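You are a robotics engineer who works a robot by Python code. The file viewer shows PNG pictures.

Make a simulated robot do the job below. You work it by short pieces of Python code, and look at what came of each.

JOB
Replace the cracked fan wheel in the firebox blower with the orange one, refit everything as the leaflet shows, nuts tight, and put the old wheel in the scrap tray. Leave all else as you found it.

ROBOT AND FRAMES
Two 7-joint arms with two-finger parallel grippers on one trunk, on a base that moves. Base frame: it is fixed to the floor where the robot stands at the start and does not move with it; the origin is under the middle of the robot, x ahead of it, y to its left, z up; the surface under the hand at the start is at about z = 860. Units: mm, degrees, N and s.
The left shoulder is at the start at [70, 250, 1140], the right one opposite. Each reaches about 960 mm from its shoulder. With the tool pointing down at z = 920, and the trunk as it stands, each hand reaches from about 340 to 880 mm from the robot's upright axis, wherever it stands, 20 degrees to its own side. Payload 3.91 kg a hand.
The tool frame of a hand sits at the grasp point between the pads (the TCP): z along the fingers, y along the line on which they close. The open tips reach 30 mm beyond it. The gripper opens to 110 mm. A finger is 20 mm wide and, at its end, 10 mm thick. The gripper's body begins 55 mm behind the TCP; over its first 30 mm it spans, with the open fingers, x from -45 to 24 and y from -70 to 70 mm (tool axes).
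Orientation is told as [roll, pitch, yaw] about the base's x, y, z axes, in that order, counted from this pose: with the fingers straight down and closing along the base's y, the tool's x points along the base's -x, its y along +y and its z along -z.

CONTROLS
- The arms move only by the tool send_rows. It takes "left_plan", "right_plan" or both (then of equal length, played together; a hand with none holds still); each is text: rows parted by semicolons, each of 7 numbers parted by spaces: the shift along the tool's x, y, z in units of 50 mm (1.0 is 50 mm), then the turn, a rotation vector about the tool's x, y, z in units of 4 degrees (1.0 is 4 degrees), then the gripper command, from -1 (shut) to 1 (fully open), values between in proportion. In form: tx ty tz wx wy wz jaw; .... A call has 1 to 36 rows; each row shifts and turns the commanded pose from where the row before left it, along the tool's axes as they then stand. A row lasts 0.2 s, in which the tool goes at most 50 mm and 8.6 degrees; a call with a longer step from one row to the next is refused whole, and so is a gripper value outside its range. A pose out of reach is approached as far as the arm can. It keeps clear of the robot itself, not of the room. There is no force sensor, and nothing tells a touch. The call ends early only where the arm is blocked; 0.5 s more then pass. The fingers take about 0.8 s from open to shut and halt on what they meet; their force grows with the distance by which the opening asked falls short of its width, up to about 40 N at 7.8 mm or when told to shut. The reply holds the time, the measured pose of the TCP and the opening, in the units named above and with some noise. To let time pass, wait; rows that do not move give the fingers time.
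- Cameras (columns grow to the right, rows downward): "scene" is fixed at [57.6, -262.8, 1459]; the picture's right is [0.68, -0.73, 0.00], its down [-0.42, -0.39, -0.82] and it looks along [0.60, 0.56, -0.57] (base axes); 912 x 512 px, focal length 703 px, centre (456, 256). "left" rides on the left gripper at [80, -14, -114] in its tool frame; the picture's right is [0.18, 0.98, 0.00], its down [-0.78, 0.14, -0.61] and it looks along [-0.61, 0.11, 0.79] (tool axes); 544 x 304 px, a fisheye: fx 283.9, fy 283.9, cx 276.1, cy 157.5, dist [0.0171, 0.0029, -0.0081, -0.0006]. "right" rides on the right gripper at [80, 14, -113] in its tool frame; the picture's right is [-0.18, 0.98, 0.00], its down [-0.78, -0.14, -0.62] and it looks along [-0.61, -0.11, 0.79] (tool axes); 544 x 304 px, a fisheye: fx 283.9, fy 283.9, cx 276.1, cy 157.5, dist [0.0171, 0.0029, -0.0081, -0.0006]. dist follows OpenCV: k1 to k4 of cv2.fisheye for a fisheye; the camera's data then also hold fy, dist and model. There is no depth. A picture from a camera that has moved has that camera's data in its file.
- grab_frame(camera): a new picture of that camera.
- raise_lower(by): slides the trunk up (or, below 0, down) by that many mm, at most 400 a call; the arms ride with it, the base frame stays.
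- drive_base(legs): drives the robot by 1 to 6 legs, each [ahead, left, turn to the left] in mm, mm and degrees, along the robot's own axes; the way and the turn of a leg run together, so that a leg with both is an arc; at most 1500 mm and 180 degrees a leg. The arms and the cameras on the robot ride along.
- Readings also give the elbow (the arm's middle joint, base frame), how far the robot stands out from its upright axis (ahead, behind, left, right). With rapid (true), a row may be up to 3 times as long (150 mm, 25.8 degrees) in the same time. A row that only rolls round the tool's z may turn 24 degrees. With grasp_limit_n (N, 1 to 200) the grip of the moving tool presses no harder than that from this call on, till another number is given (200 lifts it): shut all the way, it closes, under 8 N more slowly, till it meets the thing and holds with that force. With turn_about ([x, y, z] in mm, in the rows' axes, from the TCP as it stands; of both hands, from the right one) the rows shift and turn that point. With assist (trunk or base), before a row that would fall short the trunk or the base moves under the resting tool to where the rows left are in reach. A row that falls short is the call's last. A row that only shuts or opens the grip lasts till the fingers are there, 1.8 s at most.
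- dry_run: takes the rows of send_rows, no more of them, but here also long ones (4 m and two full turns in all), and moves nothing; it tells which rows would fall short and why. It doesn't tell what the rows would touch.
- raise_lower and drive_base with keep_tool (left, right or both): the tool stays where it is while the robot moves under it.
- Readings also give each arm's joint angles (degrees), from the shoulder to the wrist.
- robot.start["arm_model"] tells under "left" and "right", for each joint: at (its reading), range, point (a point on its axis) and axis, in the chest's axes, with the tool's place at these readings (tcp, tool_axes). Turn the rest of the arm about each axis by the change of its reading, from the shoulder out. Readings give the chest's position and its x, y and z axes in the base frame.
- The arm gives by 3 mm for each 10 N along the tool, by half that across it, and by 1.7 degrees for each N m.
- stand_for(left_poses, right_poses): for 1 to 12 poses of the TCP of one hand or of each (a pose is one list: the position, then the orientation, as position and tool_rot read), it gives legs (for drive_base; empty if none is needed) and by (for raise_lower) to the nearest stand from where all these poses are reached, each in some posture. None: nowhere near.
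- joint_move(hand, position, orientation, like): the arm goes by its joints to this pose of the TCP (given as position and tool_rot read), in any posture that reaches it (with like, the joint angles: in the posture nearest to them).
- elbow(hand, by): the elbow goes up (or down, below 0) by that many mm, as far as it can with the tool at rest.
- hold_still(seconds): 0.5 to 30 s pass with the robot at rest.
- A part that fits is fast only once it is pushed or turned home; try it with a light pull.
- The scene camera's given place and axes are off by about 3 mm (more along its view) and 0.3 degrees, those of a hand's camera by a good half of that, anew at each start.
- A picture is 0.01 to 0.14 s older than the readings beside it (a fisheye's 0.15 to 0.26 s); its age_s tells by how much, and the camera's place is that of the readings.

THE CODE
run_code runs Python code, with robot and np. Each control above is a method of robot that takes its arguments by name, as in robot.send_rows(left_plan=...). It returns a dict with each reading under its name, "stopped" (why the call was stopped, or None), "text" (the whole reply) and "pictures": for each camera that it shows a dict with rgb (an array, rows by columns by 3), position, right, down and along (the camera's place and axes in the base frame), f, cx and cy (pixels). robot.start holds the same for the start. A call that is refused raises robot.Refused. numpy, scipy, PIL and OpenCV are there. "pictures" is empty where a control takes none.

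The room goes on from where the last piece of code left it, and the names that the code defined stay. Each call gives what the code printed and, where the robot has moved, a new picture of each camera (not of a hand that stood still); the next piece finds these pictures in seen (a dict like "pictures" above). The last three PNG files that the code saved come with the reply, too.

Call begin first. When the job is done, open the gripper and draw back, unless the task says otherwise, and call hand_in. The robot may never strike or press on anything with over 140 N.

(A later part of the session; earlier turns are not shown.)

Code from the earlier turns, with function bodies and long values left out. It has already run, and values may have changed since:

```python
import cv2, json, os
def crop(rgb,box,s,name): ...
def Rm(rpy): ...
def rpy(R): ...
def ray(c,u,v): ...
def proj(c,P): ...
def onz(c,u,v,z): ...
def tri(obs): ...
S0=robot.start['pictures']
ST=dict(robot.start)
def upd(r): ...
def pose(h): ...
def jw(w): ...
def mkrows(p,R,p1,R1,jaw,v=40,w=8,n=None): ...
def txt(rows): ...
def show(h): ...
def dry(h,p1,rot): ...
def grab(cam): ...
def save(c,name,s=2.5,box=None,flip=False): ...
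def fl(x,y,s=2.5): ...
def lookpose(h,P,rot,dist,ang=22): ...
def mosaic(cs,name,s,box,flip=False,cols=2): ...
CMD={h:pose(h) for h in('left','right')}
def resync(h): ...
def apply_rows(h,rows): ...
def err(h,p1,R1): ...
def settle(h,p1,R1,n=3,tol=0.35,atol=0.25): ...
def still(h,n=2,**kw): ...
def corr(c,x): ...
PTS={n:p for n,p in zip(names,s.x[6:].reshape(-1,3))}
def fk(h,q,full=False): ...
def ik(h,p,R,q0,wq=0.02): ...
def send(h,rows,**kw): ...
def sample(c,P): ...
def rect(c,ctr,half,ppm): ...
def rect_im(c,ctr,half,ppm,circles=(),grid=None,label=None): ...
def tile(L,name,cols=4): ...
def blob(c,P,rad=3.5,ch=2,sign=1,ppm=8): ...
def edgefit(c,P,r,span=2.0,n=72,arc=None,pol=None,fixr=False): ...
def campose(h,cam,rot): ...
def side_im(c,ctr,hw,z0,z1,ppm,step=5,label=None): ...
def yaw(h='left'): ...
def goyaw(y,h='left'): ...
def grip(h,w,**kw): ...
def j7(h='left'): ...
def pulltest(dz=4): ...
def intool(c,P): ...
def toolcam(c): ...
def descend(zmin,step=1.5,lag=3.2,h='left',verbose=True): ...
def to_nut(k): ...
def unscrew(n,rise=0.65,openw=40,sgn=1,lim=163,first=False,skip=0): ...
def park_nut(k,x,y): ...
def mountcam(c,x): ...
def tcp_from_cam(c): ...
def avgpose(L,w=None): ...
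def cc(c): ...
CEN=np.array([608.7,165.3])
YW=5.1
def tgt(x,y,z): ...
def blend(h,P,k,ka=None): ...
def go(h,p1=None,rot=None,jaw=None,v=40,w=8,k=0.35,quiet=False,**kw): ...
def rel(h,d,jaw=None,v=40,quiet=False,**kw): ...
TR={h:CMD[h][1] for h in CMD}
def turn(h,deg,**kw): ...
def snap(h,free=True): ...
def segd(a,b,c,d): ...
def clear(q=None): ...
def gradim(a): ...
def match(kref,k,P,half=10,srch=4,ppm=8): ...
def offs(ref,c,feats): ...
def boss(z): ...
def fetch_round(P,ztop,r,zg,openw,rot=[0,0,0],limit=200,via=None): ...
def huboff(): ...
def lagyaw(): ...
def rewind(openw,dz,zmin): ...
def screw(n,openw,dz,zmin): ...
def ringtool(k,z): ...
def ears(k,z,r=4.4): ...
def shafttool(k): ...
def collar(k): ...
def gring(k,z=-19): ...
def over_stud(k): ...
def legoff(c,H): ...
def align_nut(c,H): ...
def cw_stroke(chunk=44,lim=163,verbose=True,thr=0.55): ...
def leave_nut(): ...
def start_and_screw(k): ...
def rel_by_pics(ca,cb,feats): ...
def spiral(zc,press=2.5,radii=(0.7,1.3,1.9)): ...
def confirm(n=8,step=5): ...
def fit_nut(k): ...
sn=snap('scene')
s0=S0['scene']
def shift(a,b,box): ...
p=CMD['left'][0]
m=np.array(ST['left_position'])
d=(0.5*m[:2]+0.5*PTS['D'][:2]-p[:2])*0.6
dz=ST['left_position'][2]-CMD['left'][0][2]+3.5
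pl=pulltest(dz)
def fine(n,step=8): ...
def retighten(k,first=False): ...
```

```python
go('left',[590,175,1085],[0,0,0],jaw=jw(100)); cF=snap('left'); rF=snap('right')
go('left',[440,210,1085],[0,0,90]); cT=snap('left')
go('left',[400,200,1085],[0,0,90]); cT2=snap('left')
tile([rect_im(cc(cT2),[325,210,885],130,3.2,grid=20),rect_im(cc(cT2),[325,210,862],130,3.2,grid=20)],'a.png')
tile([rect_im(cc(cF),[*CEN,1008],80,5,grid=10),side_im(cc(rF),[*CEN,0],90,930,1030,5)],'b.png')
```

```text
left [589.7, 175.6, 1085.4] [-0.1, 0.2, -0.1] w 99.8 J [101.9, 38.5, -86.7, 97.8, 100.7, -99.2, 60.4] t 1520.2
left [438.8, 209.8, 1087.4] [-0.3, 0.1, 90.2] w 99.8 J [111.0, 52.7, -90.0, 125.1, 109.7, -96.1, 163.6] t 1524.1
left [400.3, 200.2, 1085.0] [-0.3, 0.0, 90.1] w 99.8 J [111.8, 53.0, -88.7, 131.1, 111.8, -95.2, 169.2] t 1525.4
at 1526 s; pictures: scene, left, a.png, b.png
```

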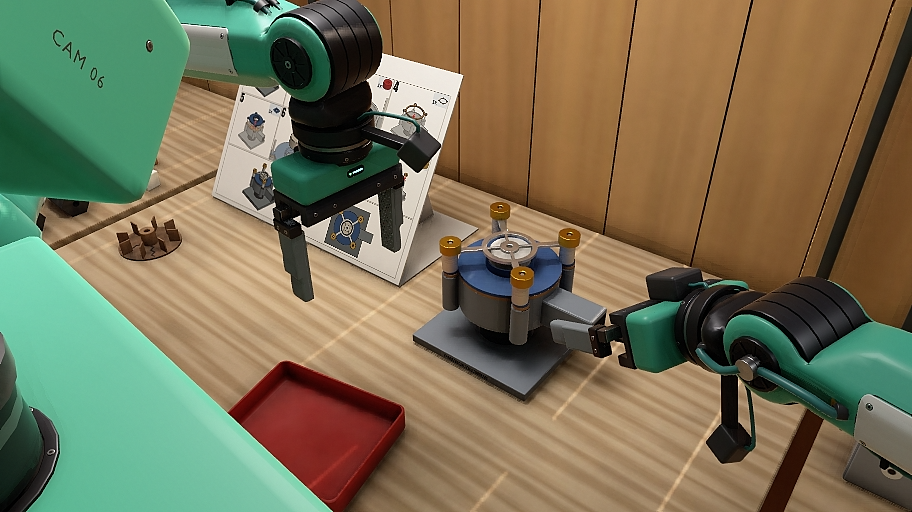

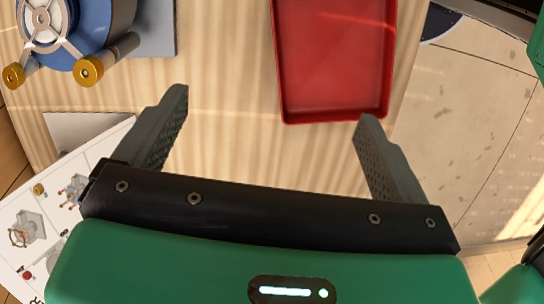

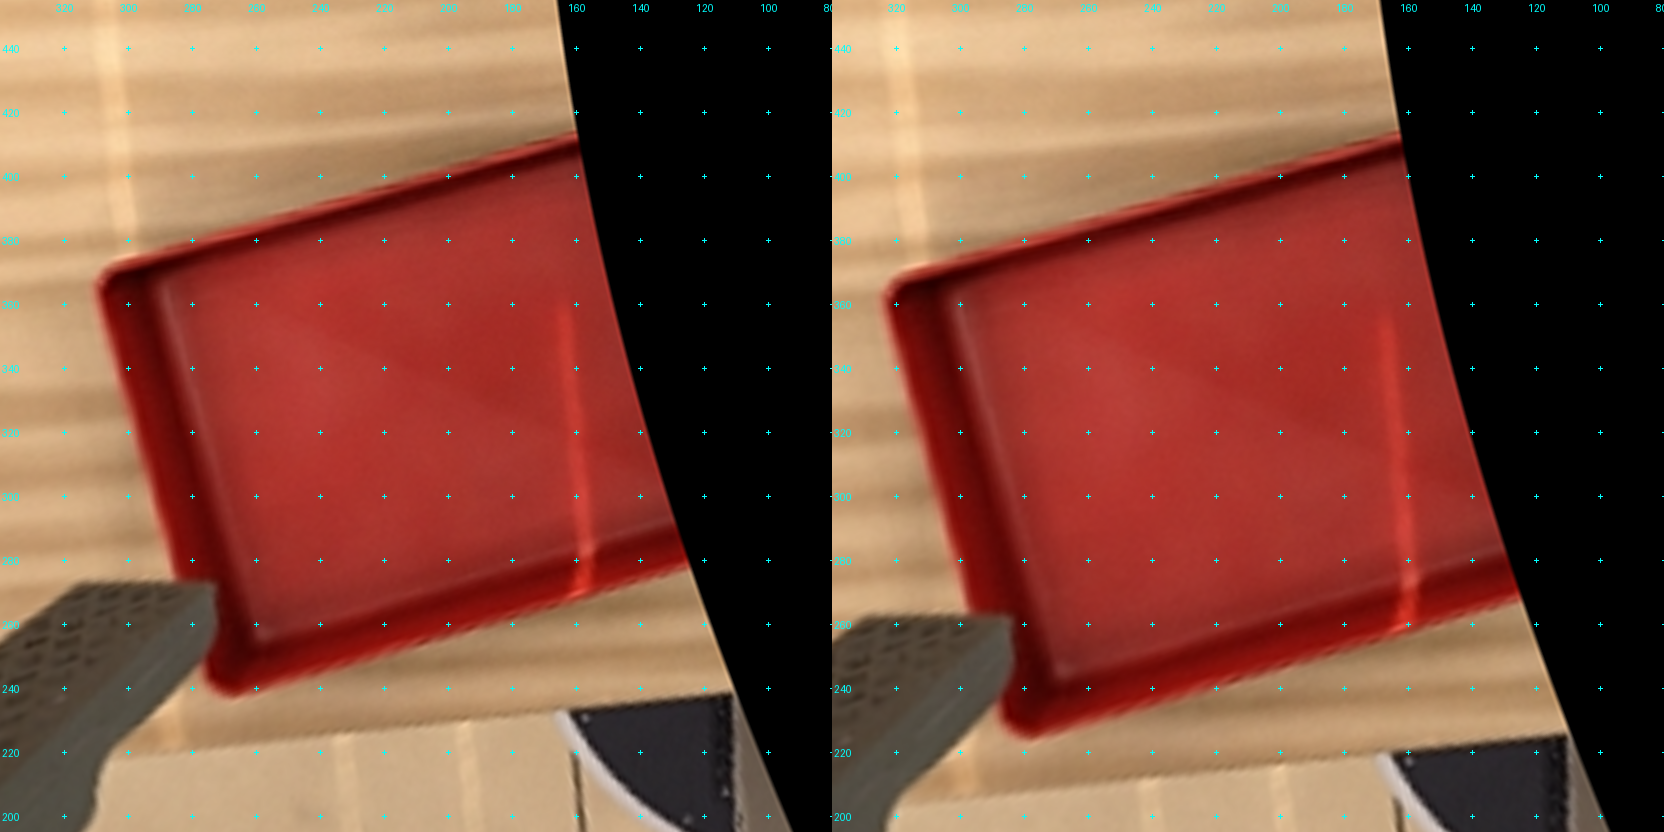

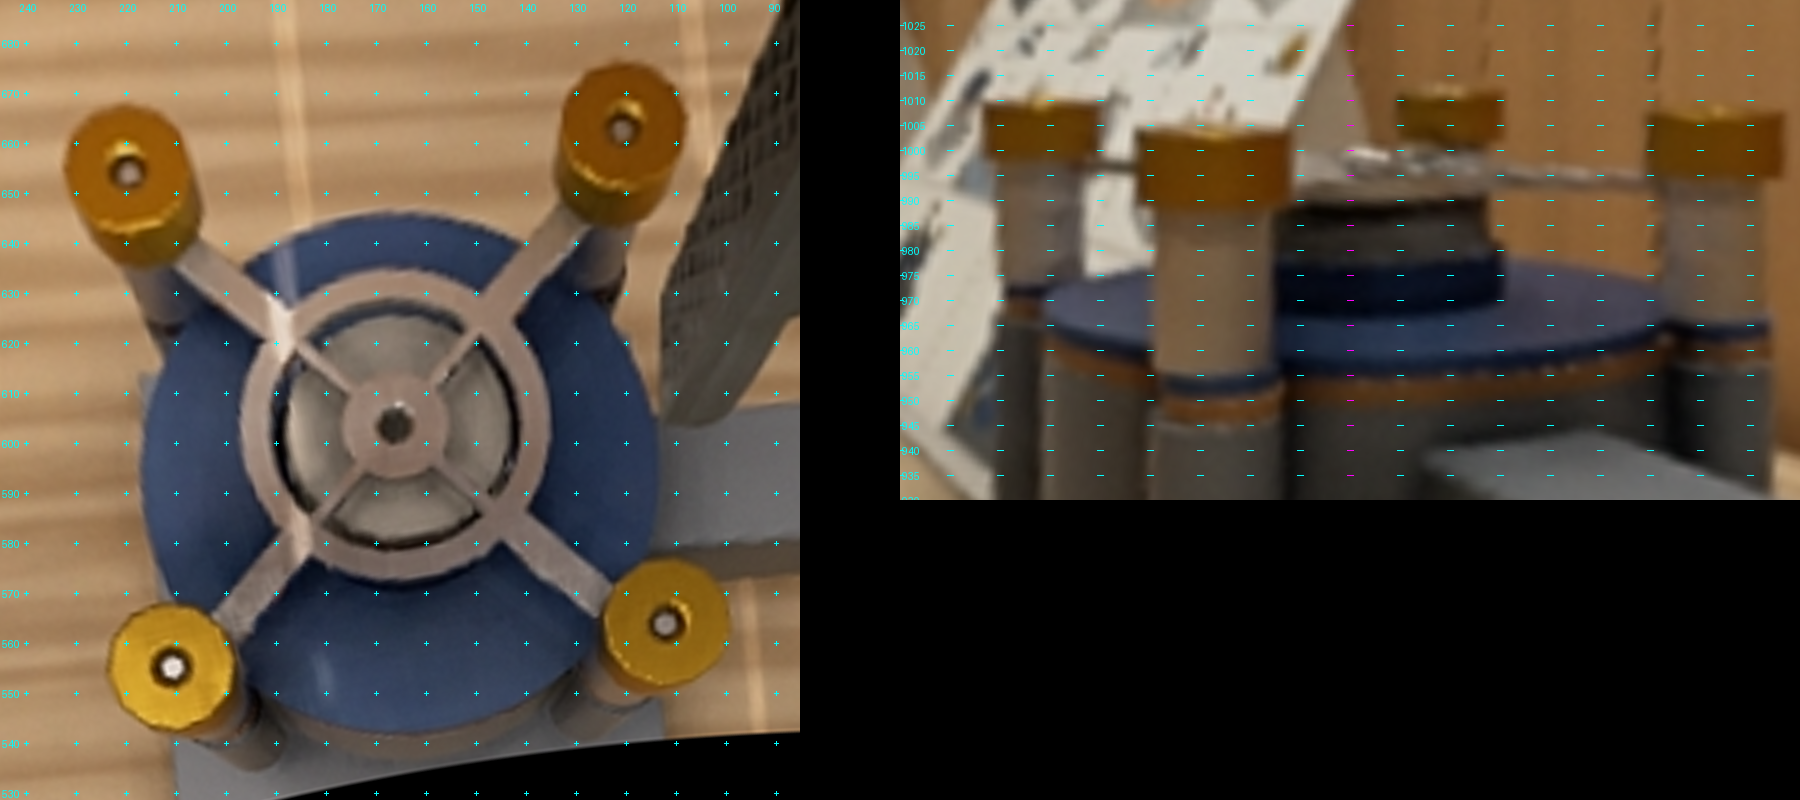

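```python
go('left',[420,400,1070],[0,0,YW],jaw=jw(30)); OP=np.array([400.3,699.5]); go('left',[405,620,1020]); go('left',[*OP,980])
for z in (950,922):
    go('left',[*OP,z],v=15); c=snap('left'); E=edgefit(cc(c),[*OP,883.7],4.5,2.2); E2=edgefit(cc(c),[*OP,862.5],45.3,2.5,arc=(120,240),fixr=True); print(E,E2,c['tcp'][0])
    if E[2]>0.6 and z==950: OP=E[0][:2]
E=edgefit(toolcam(c),[0,0,883.7-c['tcp'][0][2]],4.5,2.2); print(E)
rect_im(toolcam(c),[0,0,883.7-c['tcp'][0][2]],45,8,[(0,-.4,11)],grid=10).save('a.png')
```

```text
left [418.9, 400.0, 1069.4] [0.2, 0.0, 4.8] w 29.7 J [103.0, 80.4, -82.9, 124.4, 103.1, -105.0, 50.7] t 1528.6
left [406.3, 618.9, 1018.9] [0.3, 0.1, 4.9] w 29.7 J [94.7, 96.9, -82.7, 105.0, 92.3, -101.6, 13.2] t 1530.9
left [400.5, 699.5, 979.0] [-0.2, 0.3, 4.9] w 29.7 J [90.3, 98.2, -84.9, 93.6, 90.4, -95.5, 0.3] t 1532.0
left [400.7, 697.2, 949.2] [-0.1, 0.3, 4.9] w 29.7 J [87.9, 98.5, -87.3, 94.0, 90.3, -90.7, 0.4] t 1533.0
(array([400.1 , 699.06, 883.7 ]), np.float64(4.526263412270677), 0.8888888888888888) (array([399.8 , 698.98, 862.5 ]), 45.3, 0.9444444444444444) [400.86 698.39 949.31]
left [401.0, 699.5, 922.3] [0.3, 0.0, 5.5] w 29.7 J [85.6, 98.4, -89.5, 94.0, 90.1, -86.0, 1.0] t 1534.3
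(array([399.49, 699.85, 883.7 ]), np.float64(4.506111447976026), 0.6111111111111112) (array([399.07, 699.46, 862.5 ]), 45.3, 0.9583333333333334) [400.77 699.5  921.9 ]
(array([ -1.21,   0.32, -38.2 ]), np.float64(4.4948654386159115), 0.5833333333333334)
at 1535 s; pictures: scene, left, a.png
```

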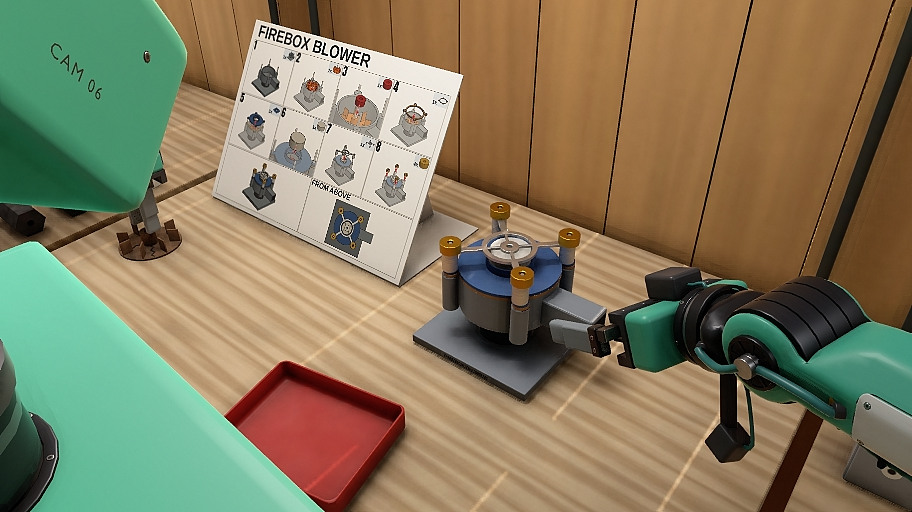

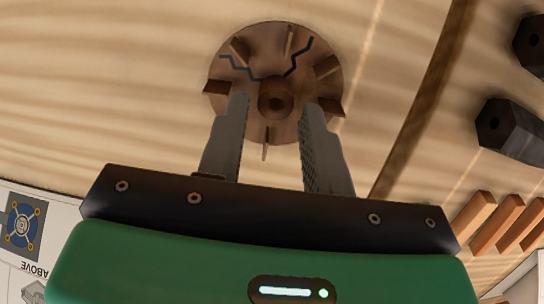

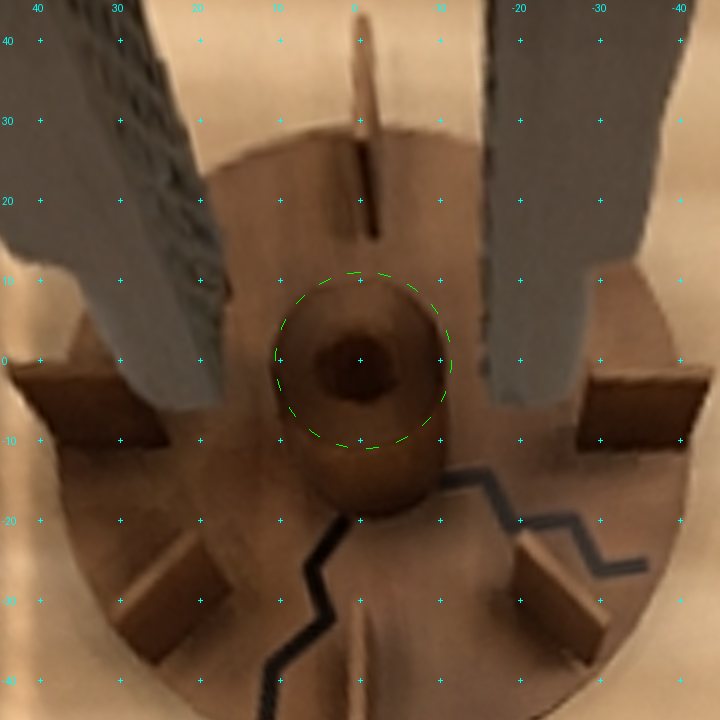

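```python
rel('left',[-1,0.4,902.5-CMD['left'][0][2]],v=4); grip('left',0,grasp_limit_n=30); still('left'); show('left')
rel('left',[0,0,20],v=6); go('left',[400,690,1000],v=20); go('left',[380,400,1000],v=25)
go('left',[345,260,990],[0,0,YW],v=25); dry('left',[331,208,900],[0,0,YW])
```

```text
left [399.2, 700.9, 903.1] [0.3, 0.1, 5.5] w 29.7 J [84.1, 98.4, -90.9, 93.8, 90.2, -83.1, 0.8] t 1536.2
left [398.6, 699.5, 902.8] [0.2, 0.1, 5.5] w 20.8 J [84.1, 98.3, -90.9, 93.7, 90.3, -83.2, 0.7] t 1537.9
left [398.3, 700.8, 923.7] [0.1, 0.1, 5.3] w 20.8 J [84.8, 98.7, -88.5, 94.0, 90.4, -86.3, 0.7] t 1539.1
left [399.4, 688.8, 1002.0] [0.1, 0.1, 5.3] w 20.8 J [88.7, 98.3, -80.0, 95.2, 90.9, -98.7, 2.4] t 1540.2
left [379.3, 398.3, 998.5] [0.1, 0.1, 5.3] w 20.8 J [81.9, 87.4, -72.5, 133.2, 96.1, -97.2, 51.5] t 1543.1
left [346.2, 261.3, 991.3] [0.0, 0.2, 5.0] w 20.8 J [82.5, 67.7, -73.1, 144.3, 96.5, -98.1, 81.7] t 1544.8
left hand would fall short: row 1, 3, 5, 7, 10 (row 1: joint 4 at its end (1 is at the shoulder); short by 9.0 mm and 0.0 degrees; the last pose is in reach with the trunk moved by 50.0 mm; with assist the robot looks for a place from which the rows are in reach)
at 1545 s; pictures: scene, left
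```

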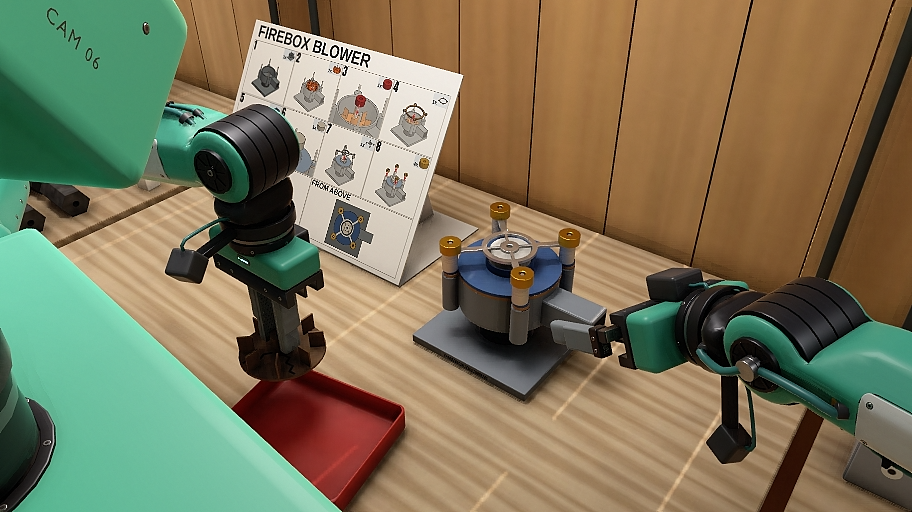

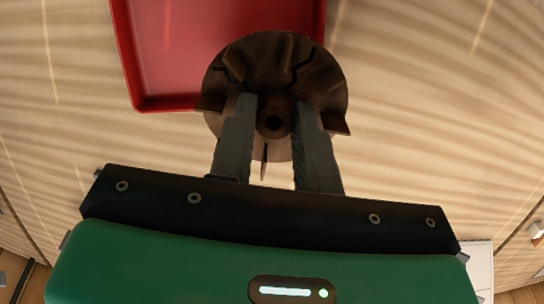

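```python
r=upd(robot.raise_lower(by=150)); resync('left'); resync('right'); show('left'); show('right'); print(ST['chest position'])
go('left',[360,250,1050],[0,0,YW],v=25); dry('left',[333,205,900],[0,0,YW])
go('left',[345,215,985],v=20); go('left',[332,206,945],v=15); c=snap('left'); s_=snap('scene')
rect_im(cc(c),[340,206,885],110,3.5,[(332,206,46)],grid=20).save('a.png')
```

```text
left [347.6, 261.0, 1141.3] [0.0, 0.2, 5.0] w 20.8 J [83.1, 67.5, -73.3, 144.2, 96.9, -98.1, 81.9] t 1547.3
right [546.4, -23.9, 1185.5] [1.1, -58.8, 69.0] w 110.0 J [100.6, 45.5, -103.5, 119.6, -92.8, 22.4, -172.3] t 1547.3
[4.4, 0.3, 1291.5]
left [357.4, 250.4, 1049.4] [0.0, 0.1, 5.0] w 20.8 J [71.4, 65.3, -80.9, 142.1, 79.2, -91.3, 81.1] t 1548.7
every row is in reach
left [343.9, 216.2, 984.8] [0.0, 0.1, 5.0] w 20.8 J [65.0, 58.4, -87.8, 140.8, 66.9, -88.1, 87.6] t 1550.6
left [331.7, 205.7, 944.8] [0.0, 0.1, 5.0] w 20.8 J [60.0, 56.3, -91.0, 139.6, 59.4, -86.1, 89.5] t 1551.6
at 1553 s; pictures: scene, right, left, a.png
```

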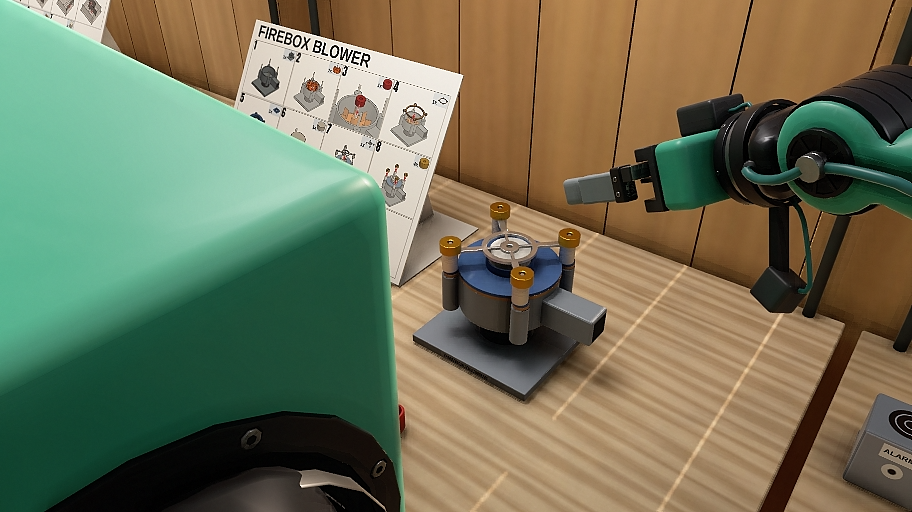

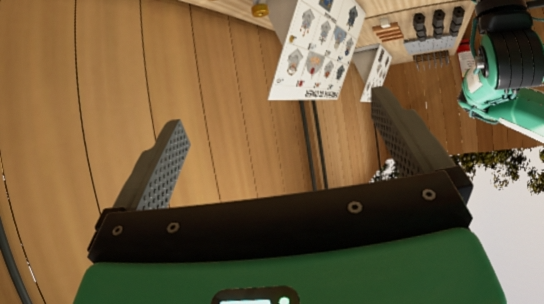

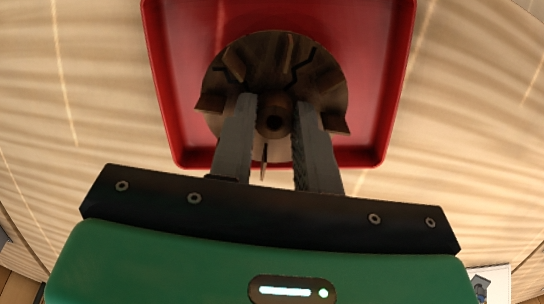

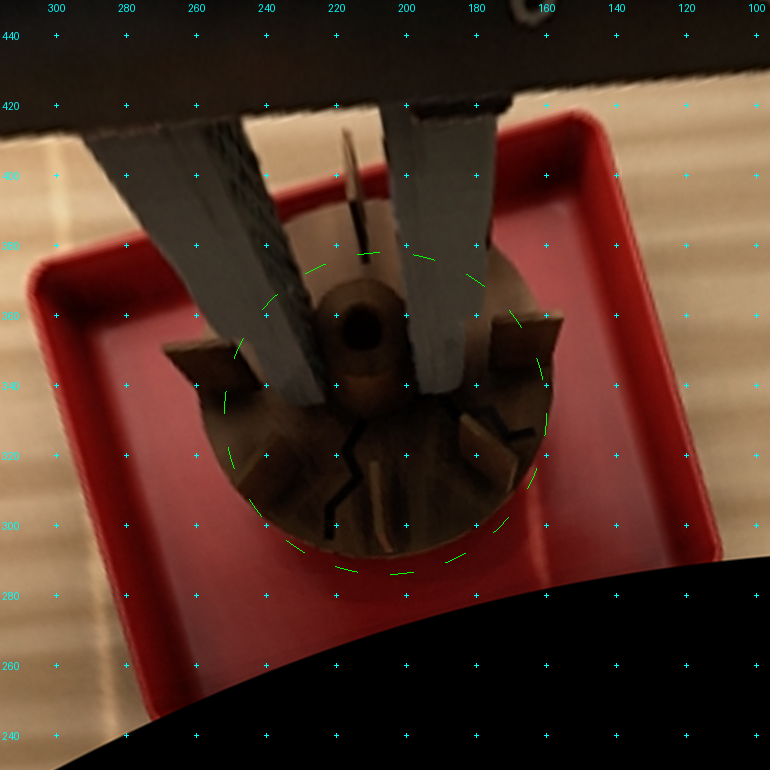

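```python
go('left',[330,207,914],v=6); t,z=descend(896); assert t
rel('left',[0,0,3.5]); grip('left',30); still('left'); rel('left',[0,0,30],v=6); cT=snap('left')
go('left',[370,230,1000],v=15); go('left',[400,330,1200],[0,0,0],jaw=1,v=30)
TR['right']=CMD['right'][1]
go('right',[520,-70,1230],[0,-45,45]); go('right',[492,-130,1270],[0,0,0])
upd(robot.raise_lower(by=-150)); resync('left'); resync('right'); show('left'); show('right')
sn=snap('scene')
for n,b in dict(baseL=(405,322,435,355),baseF=(510,382,545,408),leaf=(380,255,420,292),leafTop=(440,62,475,90),tray=(385,395,415,430)).items(): print(n,shift(S0['scene'],sn,b))
save(sn,'a.png',3,(210,180,630,512)); save(cT,'b.png',2)
```

```text
left [329.0, 207.8, 914.5] [0.0, 0.2, 5.0] w 20.8 J [57.1, 56.0, -93.7, 137.0, 54.6, -83.0, 88.8] t 1554.2
touch [[914.2, 914.5], [912.7, 911.9], [911.2, 911.8], [909.7, 909.8], [908.2, 909.1], [906.7, 906.7], [905.2, 906.7], [903.7, 906.7], [902.2, 906.7]]
left [329.3, 207.0, 906.7] [0.0, 0.1, 5.0] w 20.8 J [56.4, 55.6, -93.9, 136.3, 53.8, -82.7, 88.8] t 1560.8
left [329.3, 207.7, 937.6] [0.1, 0.2, 5.5] w 29.8 J [58.6, 56.4, -91.5, 139.0, 57.7, -85.3, 89.7] t 1563.3
left [369.8, 231.8, 1001.3] [-0.2, -0.1, 5.2] w 29.8 J [67.1, 60.3, -85.7, 138.2, 70.5, -87.9, 83.0] t 1565.8
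left [397.7, 332.6, 1198.6] [-0.2, -0.2, 0.3] w 109.6 J [85.6, 74.1, -66.8, 132.6, 102.0, -104.3, 60.1] t 1568.3
right [517.8, -71.0, 1231.7] [-0.2, -45.2, 44.8] w 110.0 J [111.6, 46.6, -101.1, 129.6, -108.9, 50.4, -130.1] t 1570.2
right [491.7, -131.1, 1270.7] [0.3, 0.0, -0.1] w 110.0 J [123.2, 37.3, -103.4, 111.9, -63.2, 87.2, -109.0] t 1572.3
left [399.1, 331.1, 1050.3] [-0.2, -0.2, 0.3] w 109.6 J [87.9, 74.2, -69.0, 132.4, 102.4, -103.9, 60.1] t 1574.7
right [490.5, -130.4, 1122.7] [0.3, -0.1, 0.0] w 110.0 J [123.7, 37.1, -103.9, 111.9, -62.9, 86.8, -109.2] t 1574.7
baseL (array([-0.48, -0.19]), 0.998)
baseF (array([-0.63, -0.18]), 0.997)
leaf (array([ 0.01, -0.06]), 0.999)
leafTop (array([-0.02, -0.01]), 1.0)
tray (array([-0.  , -0.07]), 1.0)
at 1575 s; pictures: scene, right, left, a.png, b.png
```

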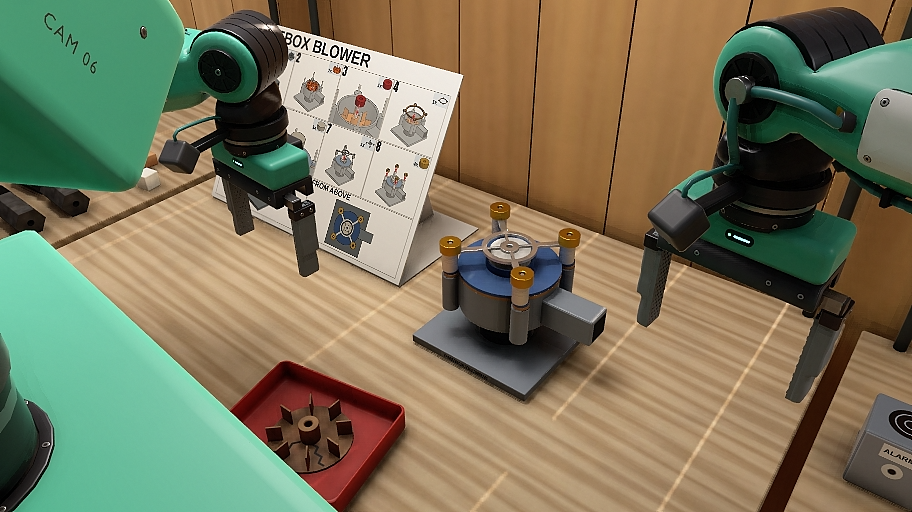

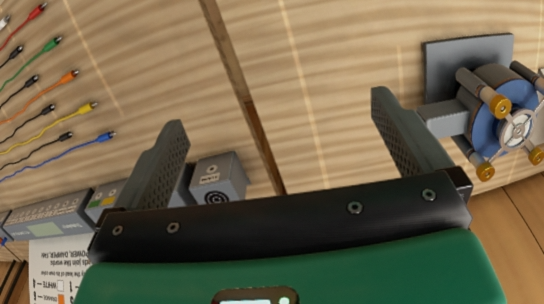

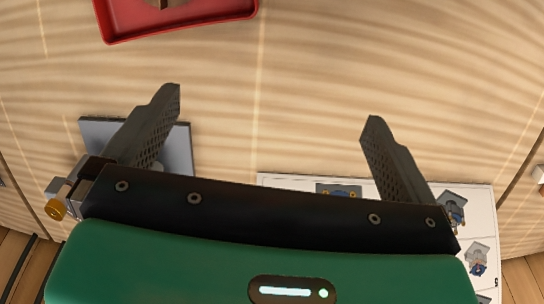

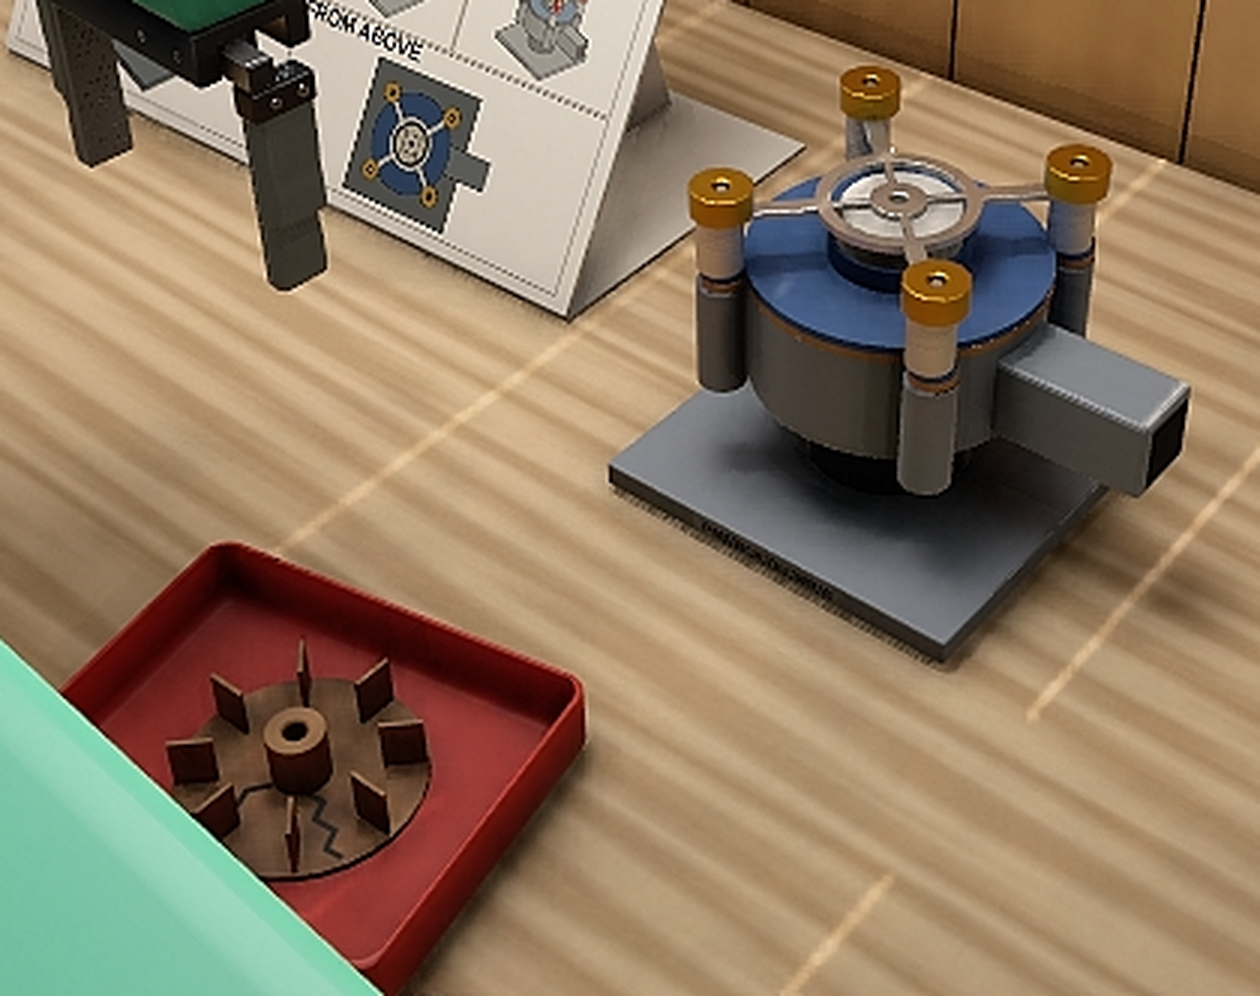

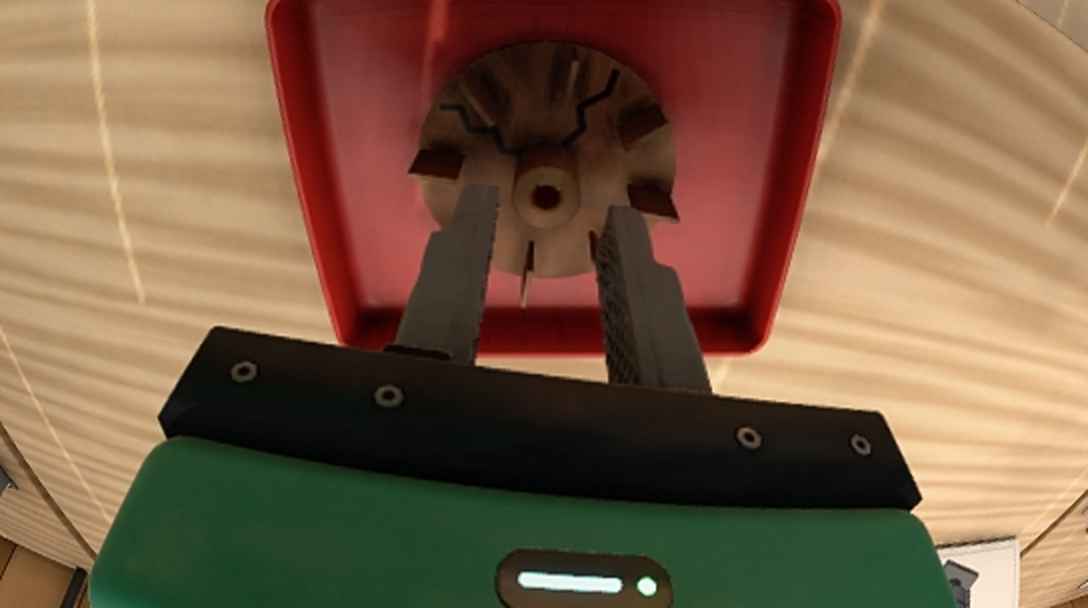

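Request:
hand_in()

```text
Handed in.
```

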